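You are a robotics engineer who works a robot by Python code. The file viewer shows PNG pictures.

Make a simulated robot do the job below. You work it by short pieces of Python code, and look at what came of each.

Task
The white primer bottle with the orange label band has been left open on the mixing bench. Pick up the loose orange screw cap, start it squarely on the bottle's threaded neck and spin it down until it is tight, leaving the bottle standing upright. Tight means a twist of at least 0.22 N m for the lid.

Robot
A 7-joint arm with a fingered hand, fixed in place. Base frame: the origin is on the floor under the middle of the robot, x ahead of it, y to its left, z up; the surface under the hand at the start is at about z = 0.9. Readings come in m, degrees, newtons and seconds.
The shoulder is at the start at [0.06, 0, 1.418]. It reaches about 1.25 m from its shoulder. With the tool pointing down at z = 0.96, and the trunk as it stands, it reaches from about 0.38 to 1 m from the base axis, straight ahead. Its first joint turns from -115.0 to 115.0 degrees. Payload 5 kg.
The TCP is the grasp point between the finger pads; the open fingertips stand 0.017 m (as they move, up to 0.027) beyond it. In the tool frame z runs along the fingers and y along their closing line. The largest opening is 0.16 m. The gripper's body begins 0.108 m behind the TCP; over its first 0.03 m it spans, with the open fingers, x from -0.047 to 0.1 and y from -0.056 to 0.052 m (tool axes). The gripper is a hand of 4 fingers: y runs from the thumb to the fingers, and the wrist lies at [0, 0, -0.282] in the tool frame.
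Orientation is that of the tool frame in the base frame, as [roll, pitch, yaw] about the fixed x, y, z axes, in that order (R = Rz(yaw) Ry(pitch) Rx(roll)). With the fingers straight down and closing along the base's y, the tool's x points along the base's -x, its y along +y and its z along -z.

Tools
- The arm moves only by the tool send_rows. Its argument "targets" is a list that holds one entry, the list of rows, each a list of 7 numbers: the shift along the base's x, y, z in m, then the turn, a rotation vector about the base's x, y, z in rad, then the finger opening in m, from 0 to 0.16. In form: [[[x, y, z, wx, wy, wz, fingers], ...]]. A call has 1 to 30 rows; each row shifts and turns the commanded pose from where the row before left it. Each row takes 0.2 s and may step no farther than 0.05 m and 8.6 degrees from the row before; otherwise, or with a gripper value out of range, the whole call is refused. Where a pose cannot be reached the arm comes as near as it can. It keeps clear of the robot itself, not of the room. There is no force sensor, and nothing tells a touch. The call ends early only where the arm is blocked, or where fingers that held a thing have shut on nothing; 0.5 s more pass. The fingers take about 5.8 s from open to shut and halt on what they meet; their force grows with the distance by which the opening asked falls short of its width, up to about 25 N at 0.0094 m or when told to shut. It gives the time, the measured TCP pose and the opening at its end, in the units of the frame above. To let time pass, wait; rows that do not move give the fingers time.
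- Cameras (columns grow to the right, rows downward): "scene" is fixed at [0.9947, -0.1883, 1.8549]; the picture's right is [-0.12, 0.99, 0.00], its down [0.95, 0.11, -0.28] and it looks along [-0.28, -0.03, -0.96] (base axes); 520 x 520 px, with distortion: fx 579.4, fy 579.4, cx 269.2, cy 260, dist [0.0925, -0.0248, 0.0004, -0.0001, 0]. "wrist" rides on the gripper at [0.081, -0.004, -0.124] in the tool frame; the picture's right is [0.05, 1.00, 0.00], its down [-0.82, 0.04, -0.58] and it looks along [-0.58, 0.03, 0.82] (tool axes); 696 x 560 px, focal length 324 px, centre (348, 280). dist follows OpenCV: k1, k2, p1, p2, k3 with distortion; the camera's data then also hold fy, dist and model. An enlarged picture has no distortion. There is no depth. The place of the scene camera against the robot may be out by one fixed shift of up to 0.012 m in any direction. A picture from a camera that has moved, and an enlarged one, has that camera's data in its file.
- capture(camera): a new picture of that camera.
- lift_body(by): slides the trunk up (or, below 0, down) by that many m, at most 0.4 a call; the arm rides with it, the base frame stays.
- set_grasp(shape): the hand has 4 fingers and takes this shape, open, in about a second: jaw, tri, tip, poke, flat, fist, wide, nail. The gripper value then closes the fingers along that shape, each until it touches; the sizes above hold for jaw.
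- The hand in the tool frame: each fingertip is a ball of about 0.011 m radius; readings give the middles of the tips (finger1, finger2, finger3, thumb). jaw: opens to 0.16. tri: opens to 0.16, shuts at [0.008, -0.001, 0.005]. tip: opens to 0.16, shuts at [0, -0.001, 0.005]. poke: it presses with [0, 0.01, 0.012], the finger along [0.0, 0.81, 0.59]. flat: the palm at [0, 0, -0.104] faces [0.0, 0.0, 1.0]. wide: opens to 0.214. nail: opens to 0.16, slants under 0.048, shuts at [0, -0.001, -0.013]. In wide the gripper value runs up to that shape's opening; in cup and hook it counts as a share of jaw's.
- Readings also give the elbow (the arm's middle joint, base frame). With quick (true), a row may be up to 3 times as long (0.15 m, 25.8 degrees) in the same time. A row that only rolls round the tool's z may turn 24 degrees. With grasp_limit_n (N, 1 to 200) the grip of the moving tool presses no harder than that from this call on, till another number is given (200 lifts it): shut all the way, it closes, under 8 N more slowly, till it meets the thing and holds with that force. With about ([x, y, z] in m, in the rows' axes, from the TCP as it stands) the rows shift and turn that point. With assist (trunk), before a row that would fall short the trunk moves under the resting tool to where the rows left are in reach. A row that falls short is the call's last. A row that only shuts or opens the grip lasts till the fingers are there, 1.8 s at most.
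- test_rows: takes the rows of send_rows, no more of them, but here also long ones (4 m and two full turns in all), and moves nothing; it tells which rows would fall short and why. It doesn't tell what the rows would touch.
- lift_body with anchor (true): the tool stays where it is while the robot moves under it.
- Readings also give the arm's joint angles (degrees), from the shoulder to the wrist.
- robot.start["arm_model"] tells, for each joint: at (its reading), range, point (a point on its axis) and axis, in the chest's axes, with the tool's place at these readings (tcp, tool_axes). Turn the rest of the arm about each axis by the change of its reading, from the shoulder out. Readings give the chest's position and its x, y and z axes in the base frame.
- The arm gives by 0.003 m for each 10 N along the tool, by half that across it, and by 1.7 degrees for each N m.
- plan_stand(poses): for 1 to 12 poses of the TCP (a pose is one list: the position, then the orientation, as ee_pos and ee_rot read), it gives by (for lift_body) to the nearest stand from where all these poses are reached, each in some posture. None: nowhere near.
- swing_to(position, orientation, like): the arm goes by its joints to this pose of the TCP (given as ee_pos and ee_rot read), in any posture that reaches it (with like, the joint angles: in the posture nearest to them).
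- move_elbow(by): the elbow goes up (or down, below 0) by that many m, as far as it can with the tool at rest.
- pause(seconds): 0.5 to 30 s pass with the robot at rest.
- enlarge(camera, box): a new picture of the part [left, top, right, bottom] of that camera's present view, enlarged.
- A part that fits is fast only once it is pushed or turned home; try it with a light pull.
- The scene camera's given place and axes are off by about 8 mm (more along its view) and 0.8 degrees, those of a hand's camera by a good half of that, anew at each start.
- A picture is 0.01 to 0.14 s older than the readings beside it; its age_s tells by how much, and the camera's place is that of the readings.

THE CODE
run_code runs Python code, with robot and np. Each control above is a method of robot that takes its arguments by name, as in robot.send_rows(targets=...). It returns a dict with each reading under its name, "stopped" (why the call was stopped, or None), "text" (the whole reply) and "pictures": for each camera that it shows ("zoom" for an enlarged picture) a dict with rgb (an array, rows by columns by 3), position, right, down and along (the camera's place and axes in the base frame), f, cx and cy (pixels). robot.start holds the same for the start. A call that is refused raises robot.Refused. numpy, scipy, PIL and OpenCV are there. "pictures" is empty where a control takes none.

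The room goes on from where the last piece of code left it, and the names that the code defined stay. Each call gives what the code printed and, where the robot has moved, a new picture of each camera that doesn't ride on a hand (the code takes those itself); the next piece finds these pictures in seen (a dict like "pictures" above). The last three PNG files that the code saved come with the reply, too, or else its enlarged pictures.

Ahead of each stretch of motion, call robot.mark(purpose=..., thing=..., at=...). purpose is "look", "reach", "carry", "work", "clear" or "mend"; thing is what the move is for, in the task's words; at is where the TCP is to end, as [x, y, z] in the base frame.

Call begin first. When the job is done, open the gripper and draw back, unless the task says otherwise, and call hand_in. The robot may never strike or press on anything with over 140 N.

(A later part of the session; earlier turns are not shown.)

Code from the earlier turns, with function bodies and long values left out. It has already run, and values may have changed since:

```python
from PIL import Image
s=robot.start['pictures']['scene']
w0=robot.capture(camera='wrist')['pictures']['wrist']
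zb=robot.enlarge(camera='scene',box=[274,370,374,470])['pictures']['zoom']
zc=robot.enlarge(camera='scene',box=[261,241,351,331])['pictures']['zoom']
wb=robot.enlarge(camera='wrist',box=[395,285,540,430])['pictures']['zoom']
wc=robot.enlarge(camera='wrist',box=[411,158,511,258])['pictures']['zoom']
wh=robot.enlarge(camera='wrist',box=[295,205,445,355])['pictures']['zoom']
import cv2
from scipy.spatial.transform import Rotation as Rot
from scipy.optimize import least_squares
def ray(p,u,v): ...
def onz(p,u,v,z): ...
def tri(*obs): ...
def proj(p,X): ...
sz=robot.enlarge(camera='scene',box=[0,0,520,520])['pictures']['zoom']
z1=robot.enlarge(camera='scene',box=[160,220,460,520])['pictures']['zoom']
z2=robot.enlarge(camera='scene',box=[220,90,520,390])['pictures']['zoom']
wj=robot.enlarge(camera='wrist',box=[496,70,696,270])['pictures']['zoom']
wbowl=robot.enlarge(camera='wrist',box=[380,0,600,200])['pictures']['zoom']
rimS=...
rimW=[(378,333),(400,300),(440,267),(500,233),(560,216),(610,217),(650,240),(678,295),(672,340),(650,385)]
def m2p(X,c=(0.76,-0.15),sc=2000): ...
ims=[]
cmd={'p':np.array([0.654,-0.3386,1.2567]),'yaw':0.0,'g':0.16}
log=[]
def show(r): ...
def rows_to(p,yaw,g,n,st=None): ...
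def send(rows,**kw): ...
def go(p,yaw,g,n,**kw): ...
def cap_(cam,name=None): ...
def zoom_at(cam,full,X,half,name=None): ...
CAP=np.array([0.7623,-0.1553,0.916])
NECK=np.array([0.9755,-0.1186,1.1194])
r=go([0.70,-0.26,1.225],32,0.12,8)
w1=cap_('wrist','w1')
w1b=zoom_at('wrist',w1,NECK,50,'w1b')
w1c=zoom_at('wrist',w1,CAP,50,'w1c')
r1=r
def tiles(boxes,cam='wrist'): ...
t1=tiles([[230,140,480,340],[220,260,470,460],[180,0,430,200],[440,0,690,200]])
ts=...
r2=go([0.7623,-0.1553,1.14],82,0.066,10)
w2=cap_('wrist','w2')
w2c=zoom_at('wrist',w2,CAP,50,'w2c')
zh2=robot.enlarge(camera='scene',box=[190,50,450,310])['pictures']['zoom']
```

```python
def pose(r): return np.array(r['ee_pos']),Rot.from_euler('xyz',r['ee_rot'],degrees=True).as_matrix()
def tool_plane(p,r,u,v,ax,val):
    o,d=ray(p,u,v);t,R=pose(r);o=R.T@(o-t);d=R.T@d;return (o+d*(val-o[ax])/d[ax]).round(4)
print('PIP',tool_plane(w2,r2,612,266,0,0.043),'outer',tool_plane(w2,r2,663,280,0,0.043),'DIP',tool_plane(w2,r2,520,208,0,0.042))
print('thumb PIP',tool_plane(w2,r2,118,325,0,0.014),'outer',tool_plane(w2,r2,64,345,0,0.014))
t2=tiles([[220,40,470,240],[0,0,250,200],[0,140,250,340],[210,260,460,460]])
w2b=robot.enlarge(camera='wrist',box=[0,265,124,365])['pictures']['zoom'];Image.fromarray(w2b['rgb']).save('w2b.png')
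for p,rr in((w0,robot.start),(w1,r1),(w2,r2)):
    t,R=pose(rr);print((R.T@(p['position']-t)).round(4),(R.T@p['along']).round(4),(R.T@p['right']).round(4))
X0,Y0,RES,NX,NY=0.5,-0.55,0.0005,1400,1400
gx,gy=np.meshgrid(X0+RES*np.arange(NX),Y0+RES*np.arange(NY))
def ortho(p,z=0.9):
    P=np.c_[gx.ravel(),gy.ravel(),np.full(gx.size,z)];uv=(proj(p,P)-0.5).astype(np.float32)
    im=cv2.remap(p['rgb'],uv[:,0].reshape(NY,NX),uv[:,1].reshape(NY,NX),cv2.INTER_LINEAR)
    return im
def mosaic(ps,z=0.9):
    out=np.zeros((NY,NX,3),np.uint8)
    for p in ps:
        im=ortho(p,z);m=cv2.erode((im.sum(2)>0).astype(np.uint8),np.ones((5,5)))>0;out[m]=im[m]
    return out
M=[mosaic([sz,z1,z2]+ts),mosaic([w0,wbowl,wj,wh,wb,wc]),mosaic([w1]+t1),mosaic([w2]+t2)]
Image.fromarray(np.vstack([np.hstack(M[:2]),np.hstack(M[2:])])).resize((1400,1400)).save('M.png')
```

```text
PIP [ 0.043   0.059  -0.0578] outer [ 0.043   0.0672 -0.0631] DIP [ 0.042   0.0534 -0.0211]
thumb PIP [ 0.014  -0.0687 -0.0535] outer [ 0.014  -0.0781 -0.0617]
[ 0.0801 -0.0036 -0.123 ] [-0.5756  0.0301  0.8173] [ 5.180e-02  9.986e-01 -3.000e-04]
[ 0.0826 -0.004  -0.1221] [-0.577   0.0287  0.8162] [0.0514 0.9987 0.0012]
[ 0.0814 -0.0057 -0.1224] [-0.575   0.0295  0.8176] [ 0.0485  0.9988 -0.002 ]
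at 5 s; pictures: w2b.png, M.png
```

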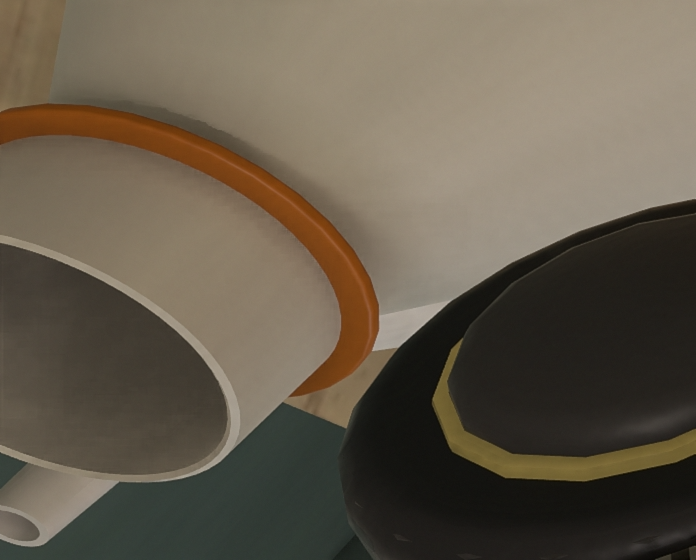

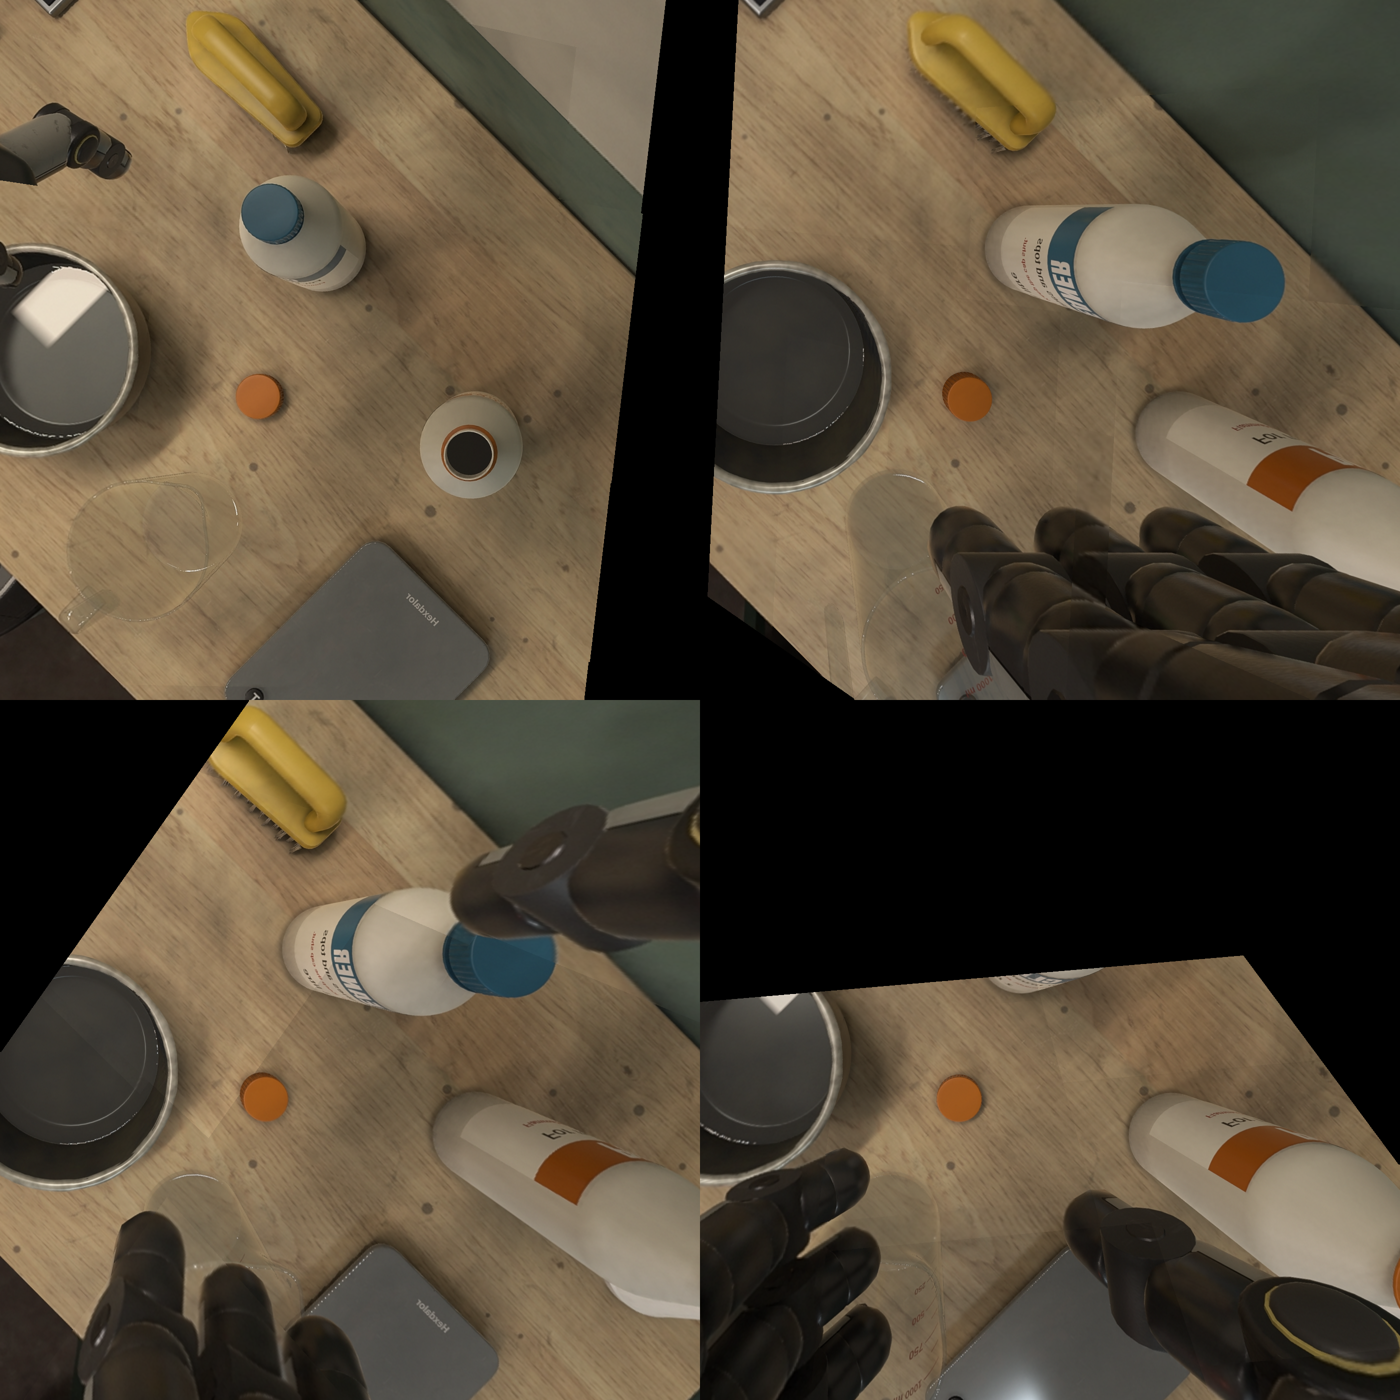

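```python
def hp(im):
    g=cv2.cvtColor(im,cv2.COLOR_RGB2GRAY).astype(np.float32)
    return cv2.GaussianBlur(g,(0,0),1.5)-cv2.GaussianBlur(g,(0,0),10)
def woodmask(im):
    f=cv2.GaussianBlur(im,(0,0),4).astype(float)+1e-3
    return (f[...,0]>75)&(f[...,0]/f[...,2]>1.3)&(f[...,0]/f[...,2]<2.1)&(f[...,0]>f[...,1]*1.1)
ref=hp(M[0]);refm=woodmask(M[0])
def match(Mi,h=36,sr=24,step=50,thr=0.7):
    g=hp(Mi);m=woodmask(Mi);out={}
    for y in range(h+sr,NY-h-sr,step):
        for x in range(h+sr,NX-h-sr,step):
            if refm[y-h-8:y+h+8,x-h-8:x+h+8].mean()<0.985 or m[y-h-8:y+h+8,x-h-8:x+h+8].mean()<0.985: continue
            c=cv2.matchTemplate(g[y-h-sr:y+h+sr,x-h-sr:x+h+sr],ref[y-h:y+h,x-h:x+h],cv2.TM_CCOEFF_NORMED)
            _,mx,_,(i,j)=cv2.minMaxLoc(c)
            if mx<thr or not(0<i<2*sr and 0<j<2*sr): continue
            gr=np.array([c[j,i+1]-c[j,i-1],c[j+1,i]-c[j-1,i]])/2
            hxy=(c[j+1,i+1]+c[j-1,i-1]-c[j+1,i-1]-c[j-1,i+1])/4
            H=np.array([[c[j,i+1]+c[j,i-1]-2*mx,hxy],[hxy,c[j+1,i]+c[j-1,i]-2*mx]])
            d=-np.linalg.solve(H,gr)
            if abs(d).max()>1.5: continue
            out[(x,y)]=(X0+RES*(x+i+d[0]-sr),Y0+RES*(y+j+d[1]-sr))
    return out
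def CR(p): return Rot.from_matrix(np.c_[p['right'],p['down'],p['along']]).as_matrix()
views=[]
def addview(p,r,Mi):
    mt=match(Mi)
    A=np.array([(X0+RES*x,Y0+RES*y,0.9) for x,y in mt]);B=np.array([(*v,0.9) for v in mt.values()])
    views.append(dict(p=p,r=r,ds=(A-s['position'])@CR(s),dw=(B-p['position'])@CR(p)));print(len(mt),'matches',(B-A).mean(0).round(4))
for p,rr,Mi in zip((w0,w1,w2),(robot.start,r1,r2),M[1:]): addview(p,rr,Mi)
def cams(x):
    So=s['position']+x[0:3];SR=CR(s)@Rot.from_rotvec(x[3:6]).as_matrix();W=[]
    for i,v in enumerate(views):
        R=CR(v['p']);e=x[13+6*i:19+6*i]
        W.append((v['p']['position']+R@x[6:9]+e[:3],R@Rot.from_rotvec(x[9:12]+e[3:]).as_matrix()))
    return (So,SR),W
def res(x):
    (So,SR),W=cams(x);z=0.9+x[12];out=[]
    for v,(o,R) in zip(views,W):
        a=v['ds']@SR.T;a=So+a*((z-So[2])/a[:,2])[:,None]
        b=v['dw']@R.T;b=o+b*((z-o[2])/b[:,2])[:,None]
        e=((a-b)[:,:2]/0.0005).ravel();out.append(np.sign(e)*np.sqrt(np.log1p(e*e)))
    out+=[x[0:3]/0.01,x[3:6]/0.012,x[6:9]/0.003,x[9:12]/0.006,[x[12]/0.01]]
    for i in range(len(views)): e=x[13+6*i:19+6*i];out+=[e[:3]/0.0006,e[3:]/0.0012]
    return np.concatenate(out)
def solve():
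    global sol,SC,WC
    sol=least_squares(res,np.zeros(13+6*len(views)),x_scale=0.001);sd=np.sqrt(np.diag(np.linalg.inv(sol.jac.T@sol.jac)))
    np.set_printoptions(suppress=True,precision=4,linewidth=160)
    print('x',sol.x[:13]);print('sd',sd[:13]);print(sol.x[13:].reshape(-1,6));print('rms',np.sqrt(np.mean(sol.fun**2)))
    SC,WC=cams(sol.x)
solve()
def fix(p,C):
    q=dict(p);q['position']=C[0];q['right'],q['down'],q['along']=C[1].T;return q
print('cap',tri((fix(zc,SC),259.5,258),(fix(wc,WC[0]),358,293),(fix(w1c,WC[1]),349.5,273),(fix(w2c,WC[2]),370,281.5)))
print('neck',tri((fix(zb,SC),291,256),(fix(w1b,WC[1]),360,282)))
```

```text
137 matches [ 0.0017 -0.0016  0.    ]
136 matches [-0.0016 -0.0015  0.    ]
88 matches [-0.0045  0.0001  0.    ]
x [-0.0016  0.0027 -0.0099  0.0026 -0.0061 -0.0053 -0.0002 -0.0019 -0.0026  0.0008 -0.001  -0.0039 -0.0014]
sd [0.0026 0.0022 0.0041 0.001  0.0016 0.0048 0.0012 0.0018 0.0023 0.0008 0.0029 0.0041 0.0038]
[[-0.0005 -0.0002  0.0004  0.0001  0.     -0.0004]
 [ 0.0005  0.0006 -0.0006 -0.0005  0.0003  0.0011]
 [-0.     -0.0004  0.0002  0.0005 -0.0003 -0.0008]]
rms 0.2879565597618804
cap (array([ 0.7597, -0.1577,  0.913 ]), [np.float64(0.0002), np.float64(0.0003), np.float64(0.0001), np.float64(0.0007)])
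neck (array([ 0.9711, -0.1182,  1.1206]), [np.float64(0.0001), np.float64(0.0001)])
at 5 s; pictures: none, as the robot has not moved
```

```python
def circ(c,r,n=90):
    a=np.linspace(0,2*np.pi,n);return np.array(c)+np.c_[r*np.cos(a),r*np.sin(a),0*a]
def sph(p,c,r=0.011,n=60):
    d=c-p['position'];L=np.linalg.norm(d);d/=L;e1=np.cross(d,[0.3,0.5,0.8]);e1/=np.linalg.norm(e1);e2=np.cross(d,e1)
    a=np.linspace(0,2*np.pi,n);rr=r/np.sqrt(1-(r/L)**2);return c+rr*(np.outer(np.cos(a),e1)+np.outer(np.sin(a),e2))
def draw(p,curves,name=None,k=2,gam=1.0):
    im=cv2.resize((255*(p['rgb']/255.)**gam).astype(np.uint8),None,fx=k,fy=k,interpolation=cv2.INTER_CUBIC)
    for C in curves:
        for u,v in proj(p,C)*k:
            if abs(u)<1e4 and abs(v)<1e4: cv2.circle(im,(int(u),int(v)),1,(0,255,0),-1)
    if name: Image.fromarray(im).save(name+'.png')
    return im
camR=Rot.from_matrix([pose(v['r'])[1].T@CR(v['p']) for v in views]).mean().as_matrix()
camT=np.array([0.0812,-0.0042,-0.1236])
def toolcam(p):
    return fix(p,(camT+camR@sol.x[6:9],camR@Rot.from_rotvec(sol.x[9:12]).as_matrix()))
wf=robot.enlarge(camera='wrist',box=[210,150,510,370])['pictures']['zoom']
q=toolcam(wf);draw(q,[sph(q,np.array(t)) for t in r2['fingertips']],'tips2',gam=0.6)
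q=toolcam(w0);draw(q,[sph(q,np.array(t)) for t in robot.start['fingertips']],'tips0',gam=0.6)
CAP=np.array([0.7597,-0.1577,0.913])
a=[draw(fix(p,C),[circ(CAP,0.022),circ([*CAP[:2],0.8986],0.0225)])[200:900,300:1000] for p,C in((zc,SC),(w1c,WC[1]))]
Image.fromarray(np.hstack(a)).save('capfit.png')
```

```text
at 5 s; pictures: tips2.png, tips0.png, capfit.png
```

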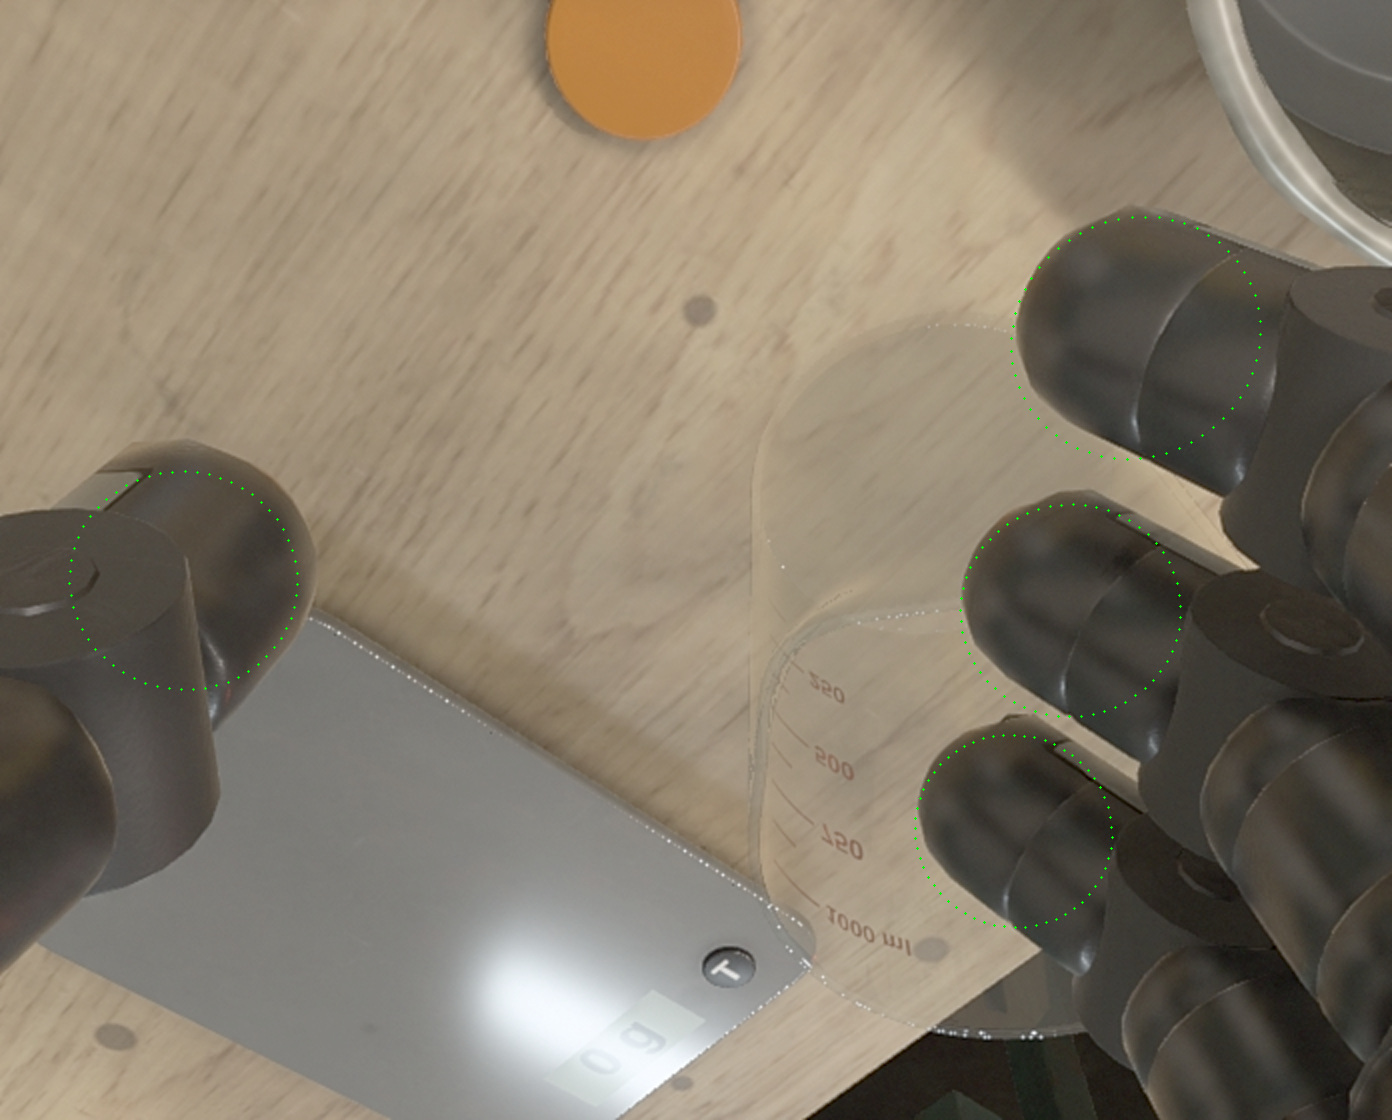

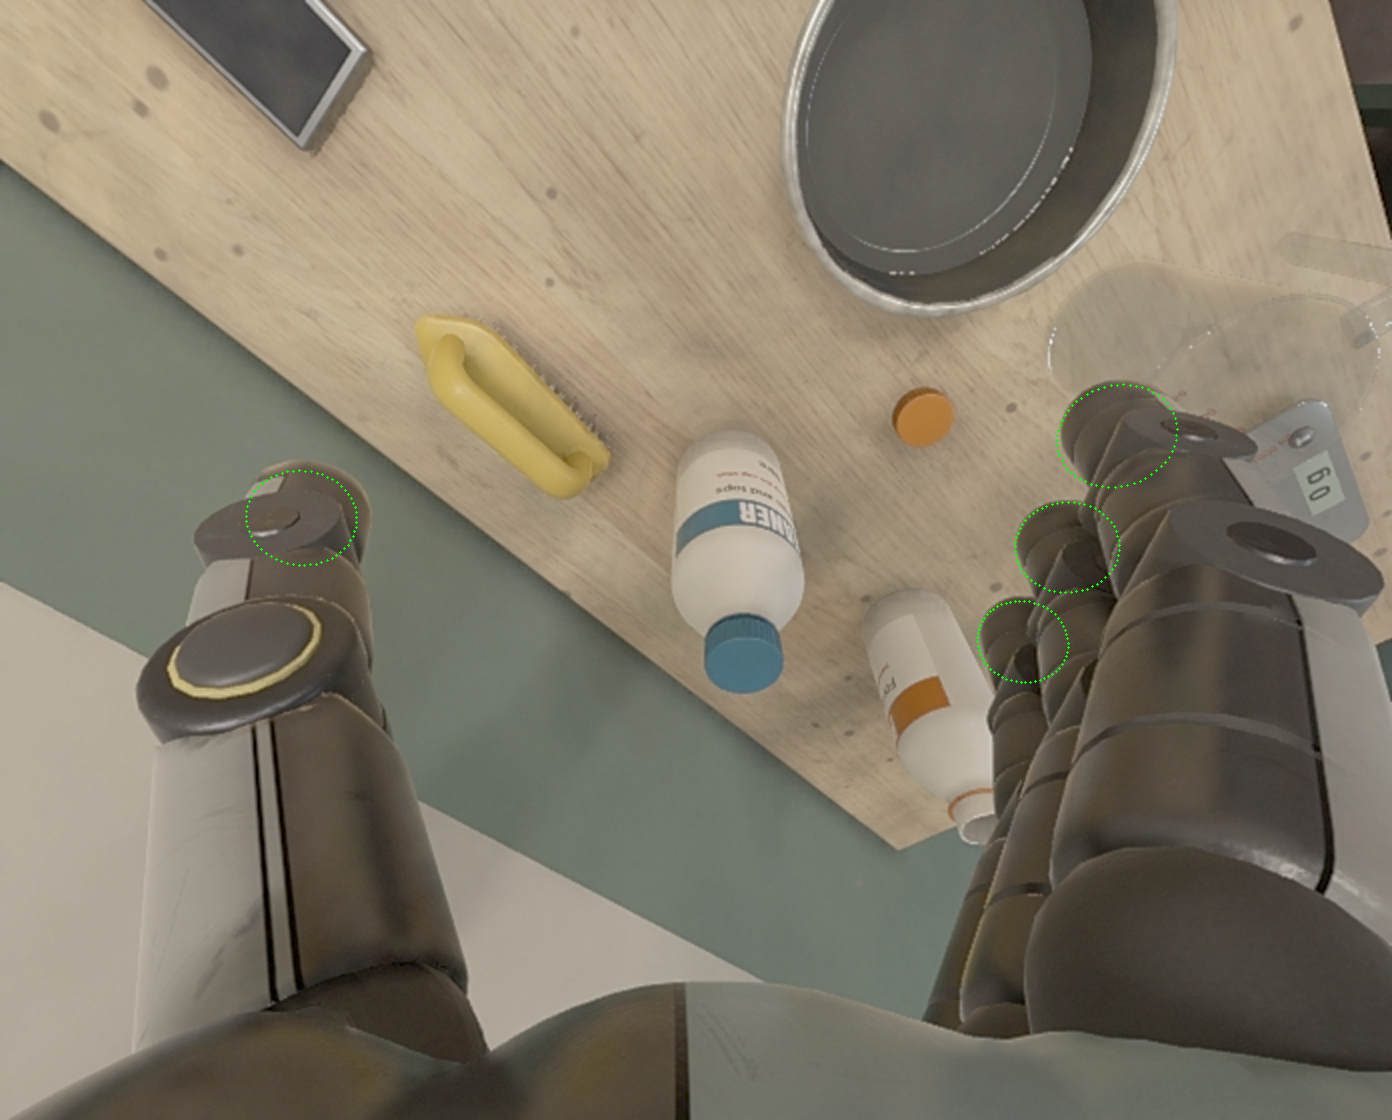

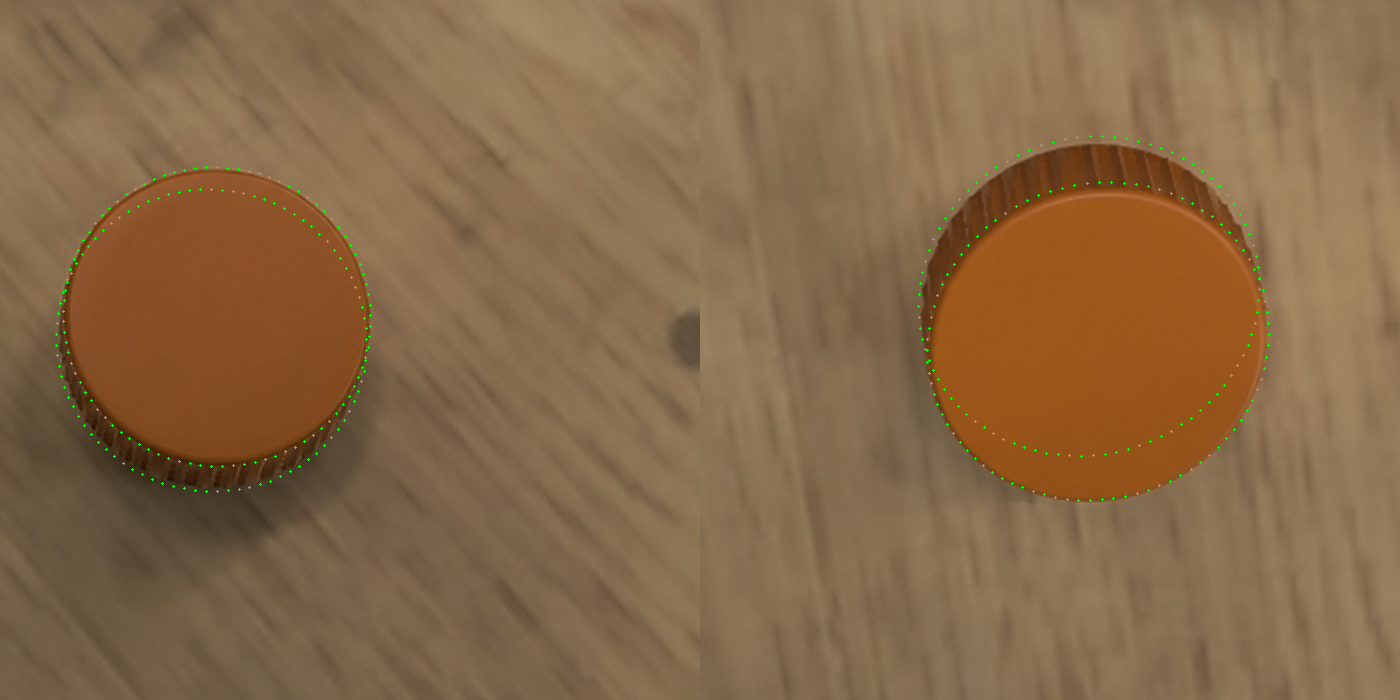

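```python
q=fix(z2,SC)
print('bowl',onz(q,128,219,0.985),'jug',[onz(q,u/2,v/2,1.043) for u,v in rimS[:3]])
r3=go([0.7607,-0.1583,0.945],82,0.062,9)
w3=cap_('wrist','w3');w3c=zoom_at('wrist',w3,CAP,90,'w3c')
t3=tiles([[220,40,470,240],[0,0,250,200],[200,260,450,460]])
```

```text
bowl [ 0.6691 -0.1923  0.985 ] jug [array([ 0.7428, -0.0826,  1.043 ]), array([ 0.7194, -0.0877,  1.043 ]), array([ 0.6931, -0.0907,  1.043 ])]
{'stopped': None, 'clock': 6.9, 'ee_pos': [0.7603, -0.1558, 0.9432], 'ee_rot': [179.7, 0.0, -98.0], 'finger_gap': 0.0632, 'fingertips': [[0.0297, 0.0418, 0.0057], [0.0003, 0.0422, 0.006], [-0.0303, 0.041, 0.0061], [0.0008, -0.0442, 0.0043]], 'joint angles': [27.3, 65.0, 21.3, 89.2, -37.0, 33.3, -157.6], 'elbow': [0.4819, -0.2004, 1.5908], 'chest position': [-0.0003, -0.0002, 1.4183]}
cmd {'p': array([ 0.7607, -0.1583,  0.945 ]), 'yaw': np.float64(82.0), 'g': np.float64(0.062)}
at 7 s; pictures: scene, w3.png, w3c.png
```

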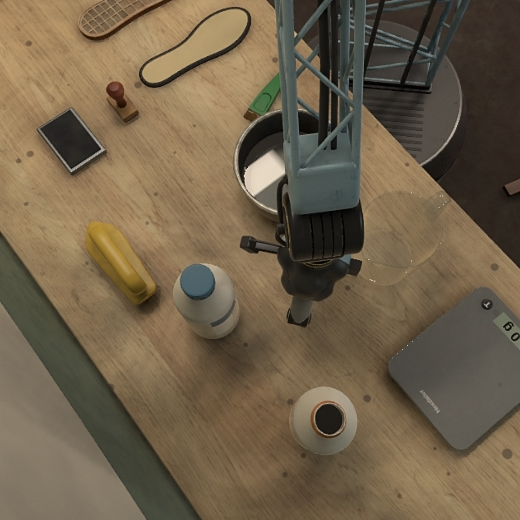

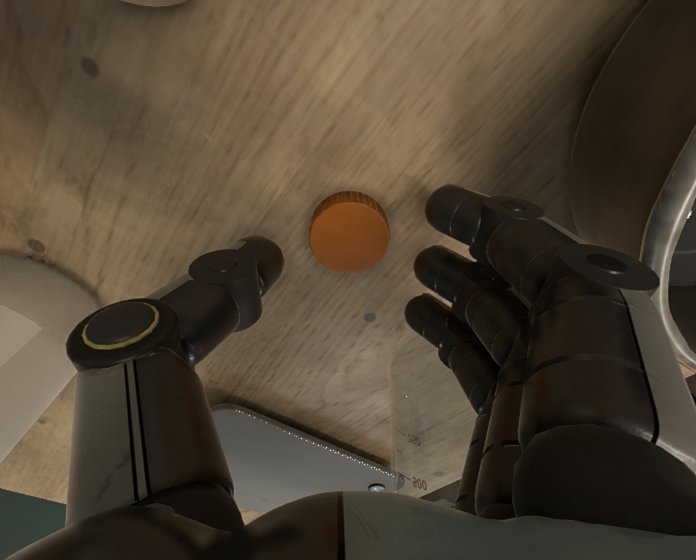

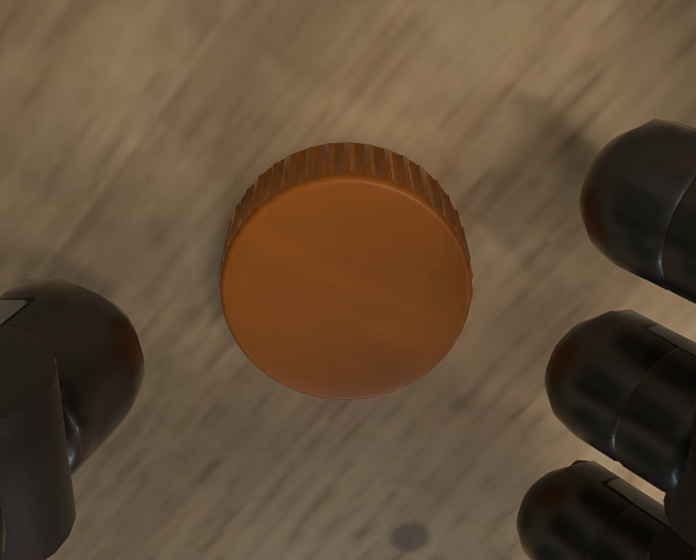

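```python
addview(w3,r3,mosaic([w3]+t3));solve()
print('cap',tri((fix(zc,SC),259.5,258),(fix(wc,WC[0]),358,293),(fix(w1c,WC[1]),349.5,273),(fix(w2c,WC[2]),370,281.5)))
def orange_contour(p,thr=0.62):
    f=cv2.GaussianBlur(p['rgb'],(0,0),1.0).astype(float)+1e-3
    m=((f[...,1]/f[...,0]<0.68)&(f[...,2]/f[...,0]<0.45)&(f[...,0]>35)).astype(np.uint8)
    m=cv2.morphologyEx(m,cv2.MORPH_CLOSE,np.ones((5,5)))
    cs,_=cv2.findContours(m,cv2.RETR_EXTERNAL,cv2.CHAIN_APPROX_NONE);return max(cs,key=cv2.contourArea)[:,0,:]+0.5
def cyl_res(p,pts,c,r,h,R=np.eye(3)):
    loc=np.vstack([circ([0,0,0],r-0.0007,120),circ([0,0,-0.001],r,120),circ([0,0,-h],r,120)])
    uv=proj(p,c+loc@R.T)
    from scipy.spatial import ConvexHull
    eq=ConvexHull(uv).equations
    return (pts@eq[:,:2].T+eq[:,2]).max(1)
ZT=0.9+sol.x[12]
for p,C in((zc,SC),(wc,WC[0]),(w1c,WC[1]),(w2c,WC[2]),(w3c,WC[3])):
    q=fix(p,C);pts=orange_contour(p)[::4]
    f=least_squares(lambda x:cyl_res(q,pts,np.array([x[0],x[1],ZT+x[3]]),x[2],x[3]),[*CAP[:2],0.022,0.0145],x_scale=0.001,loss='soft_l1')
    print(f.x,np.std(f.fun))
draw(q,[circ([*f.x[:2],ZT],f.x[2]),circ([*f.x[:2],ZT+f.x[3]],f.x[2])],'capfit')
# cap in the tool frame
qt=toolcam(w3c);Xc=(np.array([*f.x[:2],ZT])-q['position'])@CR(q);print('cap base in tool',qt['position']+CR(qt)@Xc)
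```

```text
29 matches [-0.0027 -0.0029  0.    ]
x [ 0.      0.0032 -0.0079  0.0025 -0.0062 -0.0056 -0.0004 -0.0017 -0.0025  0.0005 -0.001  -0.004  -0.0031]
sd [0.0015 0.0021 0.0032 0.001  0.0016 0.0047 0.0008 0.0018 0.0023 0.0008 0.0029 0.004  0.003 ]
[[-0.0005 -0.0002  0.0006  0.0003  0.0002 -0.0006]
 [ 0.0005  0.0006 -0.0006 -0.0004  0.0005  0.0009]
 [ 0.0005 -0.0003 -0.0001  0.0005 -0.0005 -0.0011]
 [-0.0005 -0.      0.0001 -0.0004 -0.0002  0.0006]]
rms 0.2982595160385295
cap (array([ 0.7605, -0.1571,  0.9114]), [np.float64(0.0002), np.float64(0.0003), np.float64(0.0001), np.float64(0.0007)])
[ 0.7603 -0.1571  0.0219  0.014 ] 0.45430894268303973
[ 0.7612 -0.1567  0.0219  0.0147] 0.497207404247377
[ 0.761  -0.1568  0.0219  0.0147] 0.4477183653964735
[ 0.7608 -0.1567  0.022   0.0137] 0.5850907568622308
[ 0.7608 -0.1567  0.022   0.0143] 0.8589747253058376
cap base in tool [ 0.0007 -0.0001  0.0456]
at 7 s; pictures: capfit.png
```

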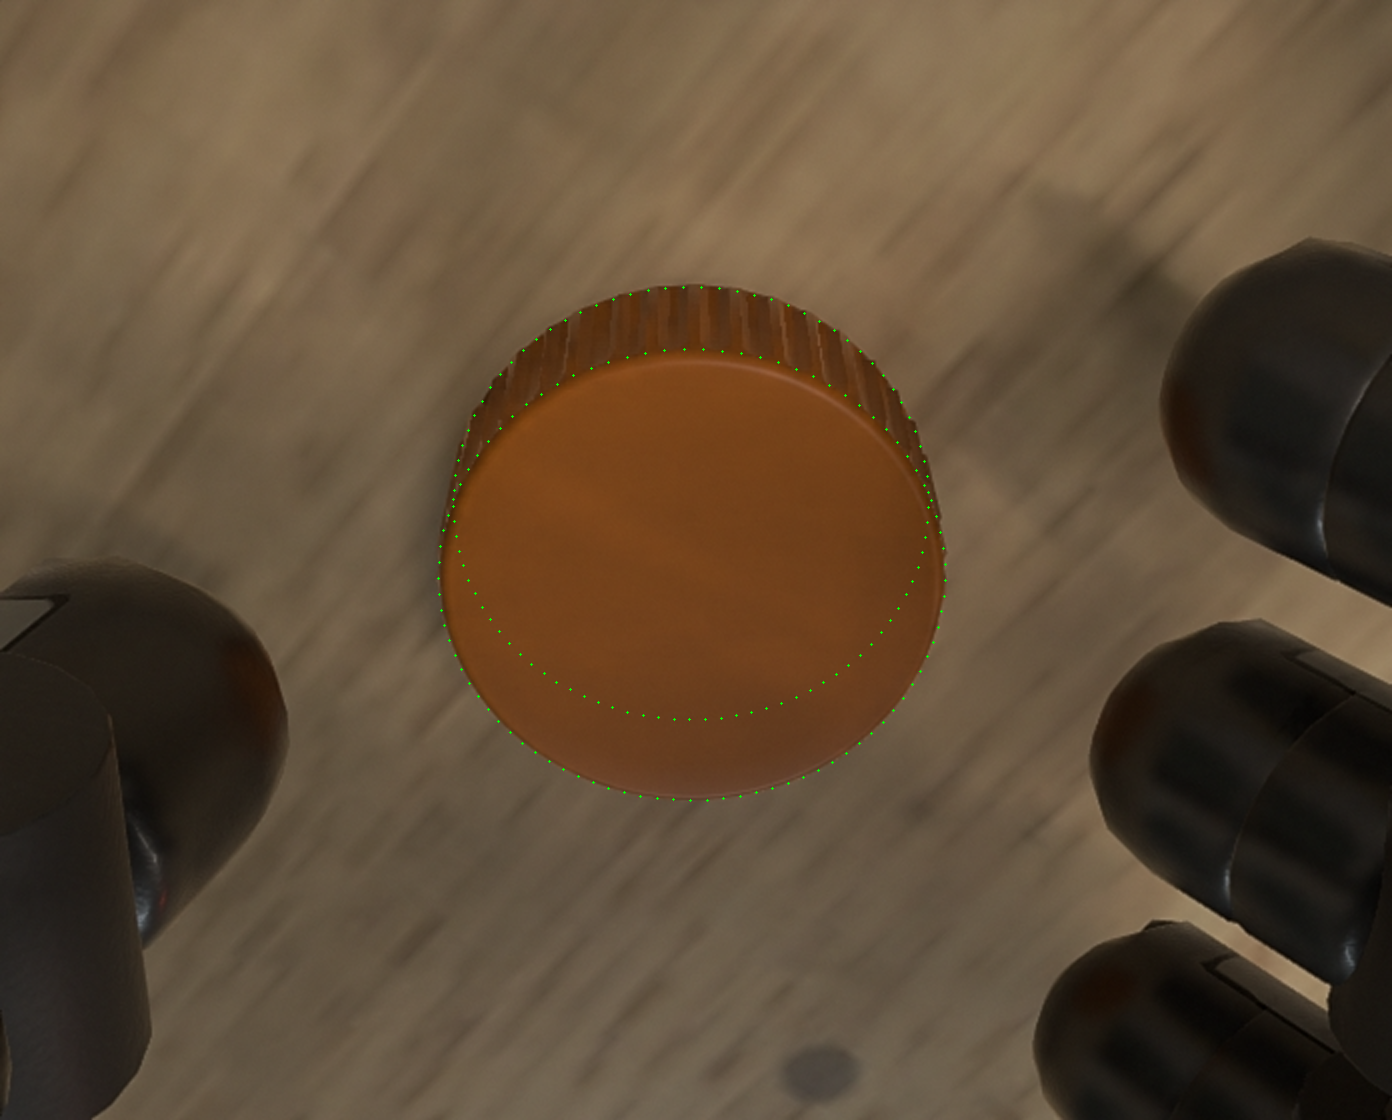

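```python
rows=rows_to(cmd['p']+[0,-0.0005,-0.0272],82,0.052,3)
rows+=[[0,0,0,0,0,0,0.052],[0,0,0,0,0,0,0.034]]
r4=send(rows)
w4=cap_('wrist','w4');w4c=zoom_at('wrist',w4,CAP,110,'w4c')
```

```text
{'stopped': None, 'clock': 8.4, 'ee_pos': [0.7616, -0.1605, 0.9177], 'ee_rot': [179.6, -0.1, -98.0], 'finger_gap': 0.0373, 'fingertips': [[0.0308, 0.0196, 0.0043], [-0.0001, 0.0349, 0.0058], [-0.0301, 0.0209, 0.0044], [0.0011, -0.025, 0.002]], 'joint angles': [27.0, 67.4, 20.7, 87.6, -37.7, 32.5, -157.6], 'elbow': [0.4933, -0.204, 1.5748], 'chest position': [-0.0004, -0.0003, 1.4182]}
cmd {'p': array([ 0.7607, -0.1588,  0.9178]), 'yaw': np.float64(82.0), 'g': np.float64(0.034)}
at 8 s; pictures: scene, w4.png, w4c.png
```

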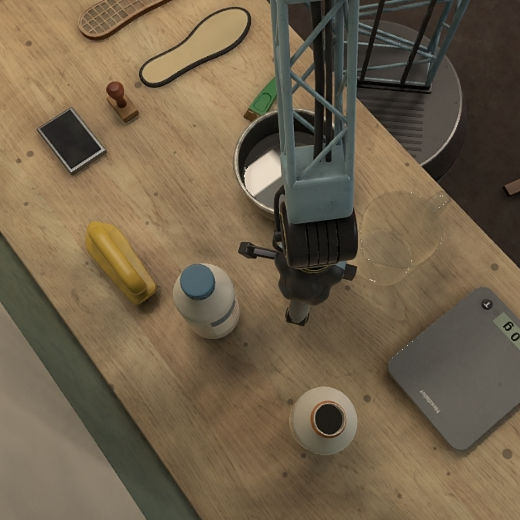

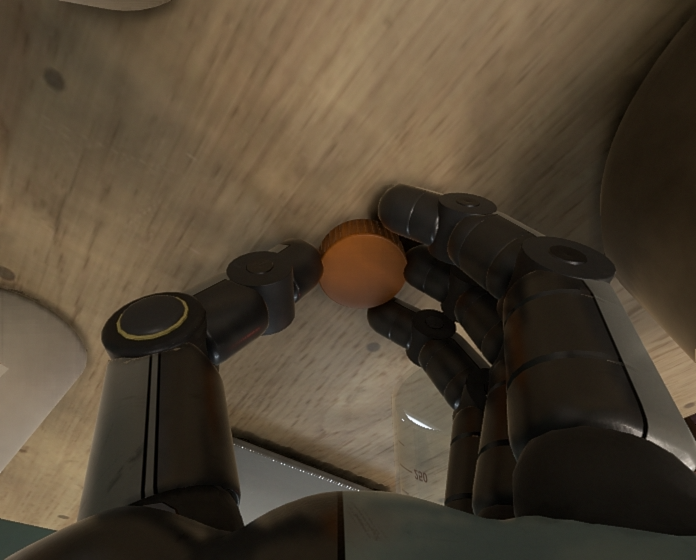

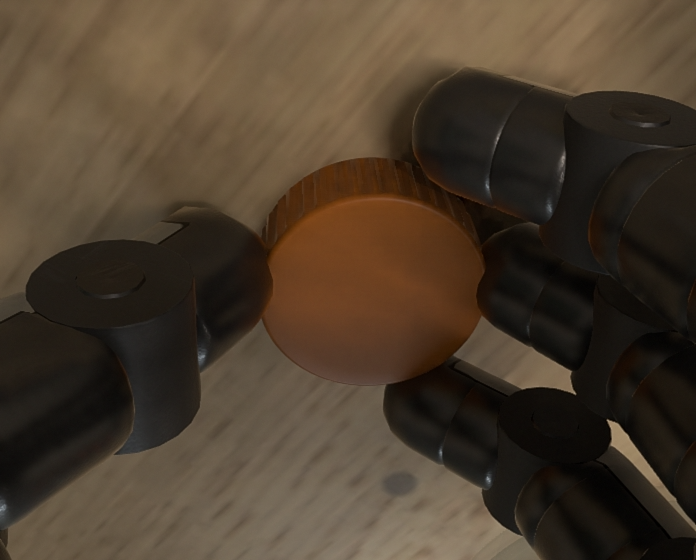

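```python
w4z=robot.enlarge(camera='wrist',box=[300,210,424,314])['pictures']['zoom']
qt=toolcam(w4z)
draw(qt,[sph(qt,np.array(t),rr) for t,rr in zip(r4['fingertips'],(.011,.011,.011,.013))]+[circ([0,0.006,0.006],0.022),circ([0,0.006,0.0204],0.022)],'g',gam=0.6)
print(w4['position']-w3['position'])
```

```text
[ 0.0008 -0.0041 -0.0235]
at 8 s; pictures: g.png
```

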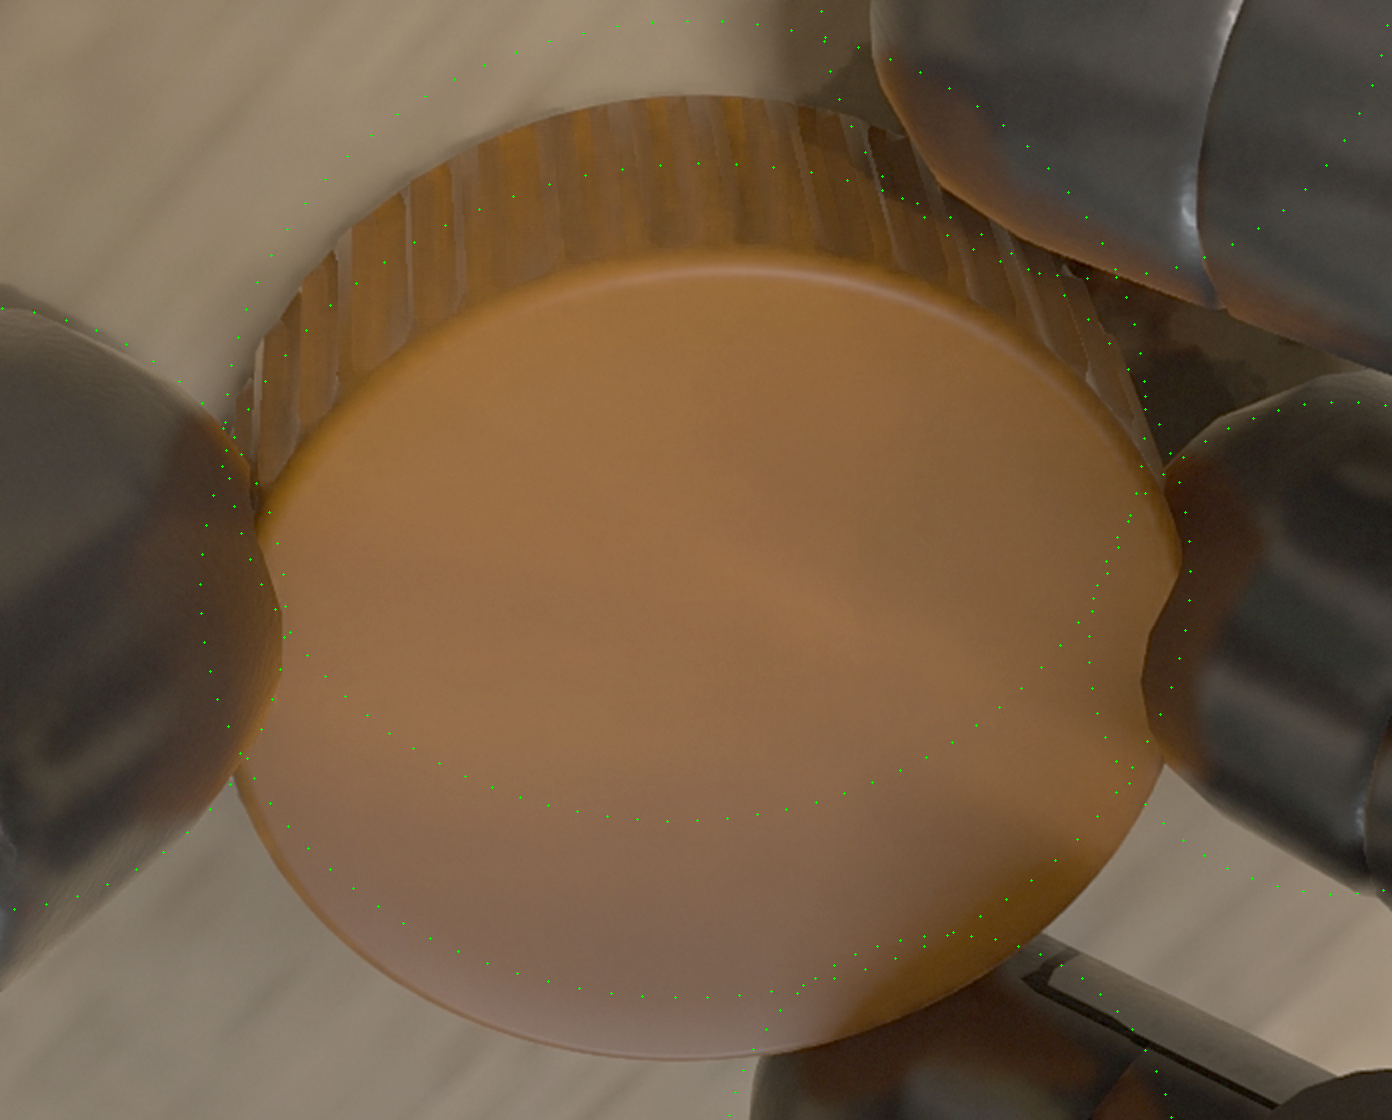

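```python
def refine(p,pts,cen,L=8):
    # sub-pixel edge along the radial line, on a colour-ratio image
    from scipy.ndimage import map_coordinates
    f=cv2.GaussianBlur(p['rgb'].astype(np.float32),(0,0),1.2)+1
    g=(f[...,0]-f[...,2])/(f[...,0]+f[...,2])+ (f[...,0]-f[...,1])/(f[...,0]+f[...,1]);out=[]
    for a in pts:
        d=a-cen;d/=np.linalg.norm(d);t=np.arange(-L,L,0.25);P=a+t[:,None]*d
        v=map_coordinates(g,[P[:,1]-0.5,P[:,0]-0.5],order=3);i=np.argmin(np.gradient(v));out.append(P[i])
    return np.array(out)
from scipy.interpolate import interp1d
def dens(P,n=25):
    P=np.array(P,float);t=np.r_[0,np.cumsum(np.linalg.norm(np.diff(P,axis=0),axis=1))];return interp1d(t,P,axis=0,kind='quadratic')(np.linspace(0,t[-1],n))
sil=np.vstack([dens([(262,345),(335,250),(410,187),(465,153),(540,120),(620,101),(700,96),(770,99),(850,113)]),dens([(250,820),(330,930),(450,1010),(560,1048),(670,1061),(780,1052),(900,1015),(1020,950),(1110,860),(1155,790)]),[(1100,330),(1130,390)]])/2
def capfit(p,sil,x0=(0,0.006,0.005,0,0),tilt=True,name=None):
    qt=toolcam(p);pts=refine(p,sil,sil.mean(0))
    Rf=lambda x:Rot.from_rotvec([x[3],x[4],0]).as_matrix()@np.diag([1,-1,-1])
    f=least_squares(lambda x:np.r_[cyl_res(qt,pts,x[:3],0.022,0.0143,Rf(x)),x[3:]*(1 if tilt else 1e5)],x0,x_scale=[.001]*3+[.03]*2,loss='soft_l1')
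    x=f.x;print('cap top in tool',x[:3],'tilt deg',np.degrees(x[3:]),'rms',np.std(f.fun))
    if name: draw(qt,[x[:3]+circ([0,0,-0.001],0.022)@Rf(x).T,x[:3]+circ([0,0,-0.0143],0.022)@Rf(x).T],name,gam=0.6)
    return x
x4=capfit(w4z,sil,name='g');capfit(w4z,sil,tilt=False)
```

```text
cap top in tool [-0.0025  0.0065  0.0045] tilt deg [ 1.5732 -3.6204] rms 1.3353211678960621
cap top in tool [-0.0023  0.0062  0.0031] tilt deg [ 0. -0.] rms 1.8305113731319123
at 8 s; pictures: g.png
```

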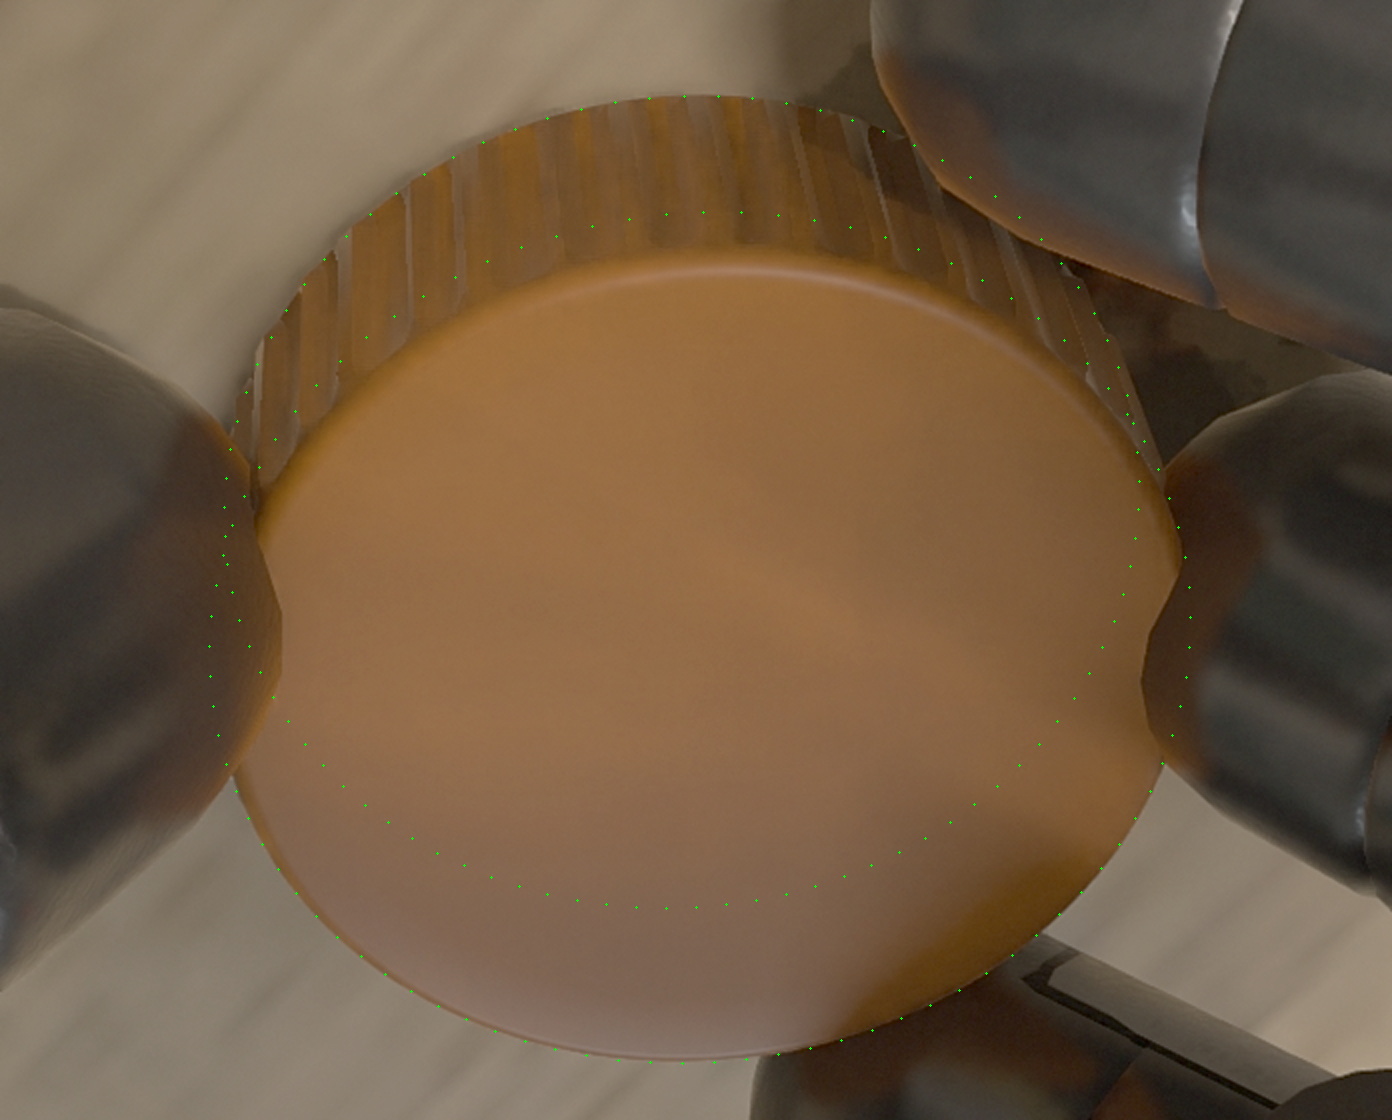

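```python
from scipy.spatial import ConvexHull
def ring_res(p,pts,c,r,R=np.eye(3),dz=0):
    eq=ConvexHull(proj(p,c+circ([0,0,dz],r,180)@R.T)).equations;return (pts@eq[:,:2].T+eq[:,2]).max(1)
top=dens([(300,450),(345,385),(415,330),(470,300),(565,262),(650,247),(740,243),(820,250),(900,270),(970,298),(1050,345),(1125,425)])/2
def capfit(p,sil,top,x0=(0,0.006,0.005,0,0),name=None):
    qt=toolcam(p);pts=refine(p,sil,sil.mean(0),4)
    Rf=lambda x:Rot.from_rotvec([x[3],x[4],0]).as_matrix()@np.diag([1,-1,-1])
    f=least_squares(lambda x:np.r_[cyl_res(qt,pts,x[:3],0.022,0.0143,Rf(x)),ring_res(qt,top,x[:3],0.0217,Rf(x))],x0,x_scale=[.001]*3+[.03]*2,loss='soft_l1')
    x=f.x;print('cap top in tool',x[:3],'tilt deg',np.degrees(x[3:]),'rms',np.std(f.fun))
    if name: draw(qt,[x[:3]+circ([0,0,0],0.0217)@Rf(x).T,x[:3]+circ([0,0,-0.0143],0.022)@Rf(x).T],name,gam=0.6)
    return x
x4=capfit(w4z,sil,top,name='g')
N,_=tri((fix(zb,SC),291,256),(fix(w1b,WC[1]),360,282));print(N,_)
cv=[circ(N,0.0187),circ(N-[0,0,0.019],0.0187),circ(N-[0,0,0.02],0.0222)]
draw(fix(w2b,WC[2]),cv,'n2')
Image.fromarray(np.hstack([draw(fix(zb,SC),cv)[220:820,250:850],draw(fix(w1b,WC[1]),cv)[200:800,420:1020]])).save('n1.png')
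d=N+[0,0,0.05]-cmd['p']
print(robot.test_rows(targets=[[[0,0,0.2,0,0,0,0.034],[d[0],d[1],d[2]-0.2,0,0,np.radians(-15),0.034],[0,0,-0.045,0,0,0,0.034]]+[[0,0,0,0,0,np.radians(-110),0.034]]*3])['text'])
```

```text
cap top in tool [-0.0024  0.0066  0.0039] tilt deg [ 2.0946 -1.8903] rms 1.2834565800528173
[ 0.9728 -0.1174  1.1197] [np.float64(0.0001), np.float64(0.0001)]
every row is in reach
fingertips at the last pose, as now bent (base frame): [[0.956, -0.149, 1.121], [0.937, -0.121, 1.118], [0.947, -0.09, 1.12], [0.997, -0.114, 1.122]]
at 8 s; pictures: scene, g.png, n2.png, n1.png
```

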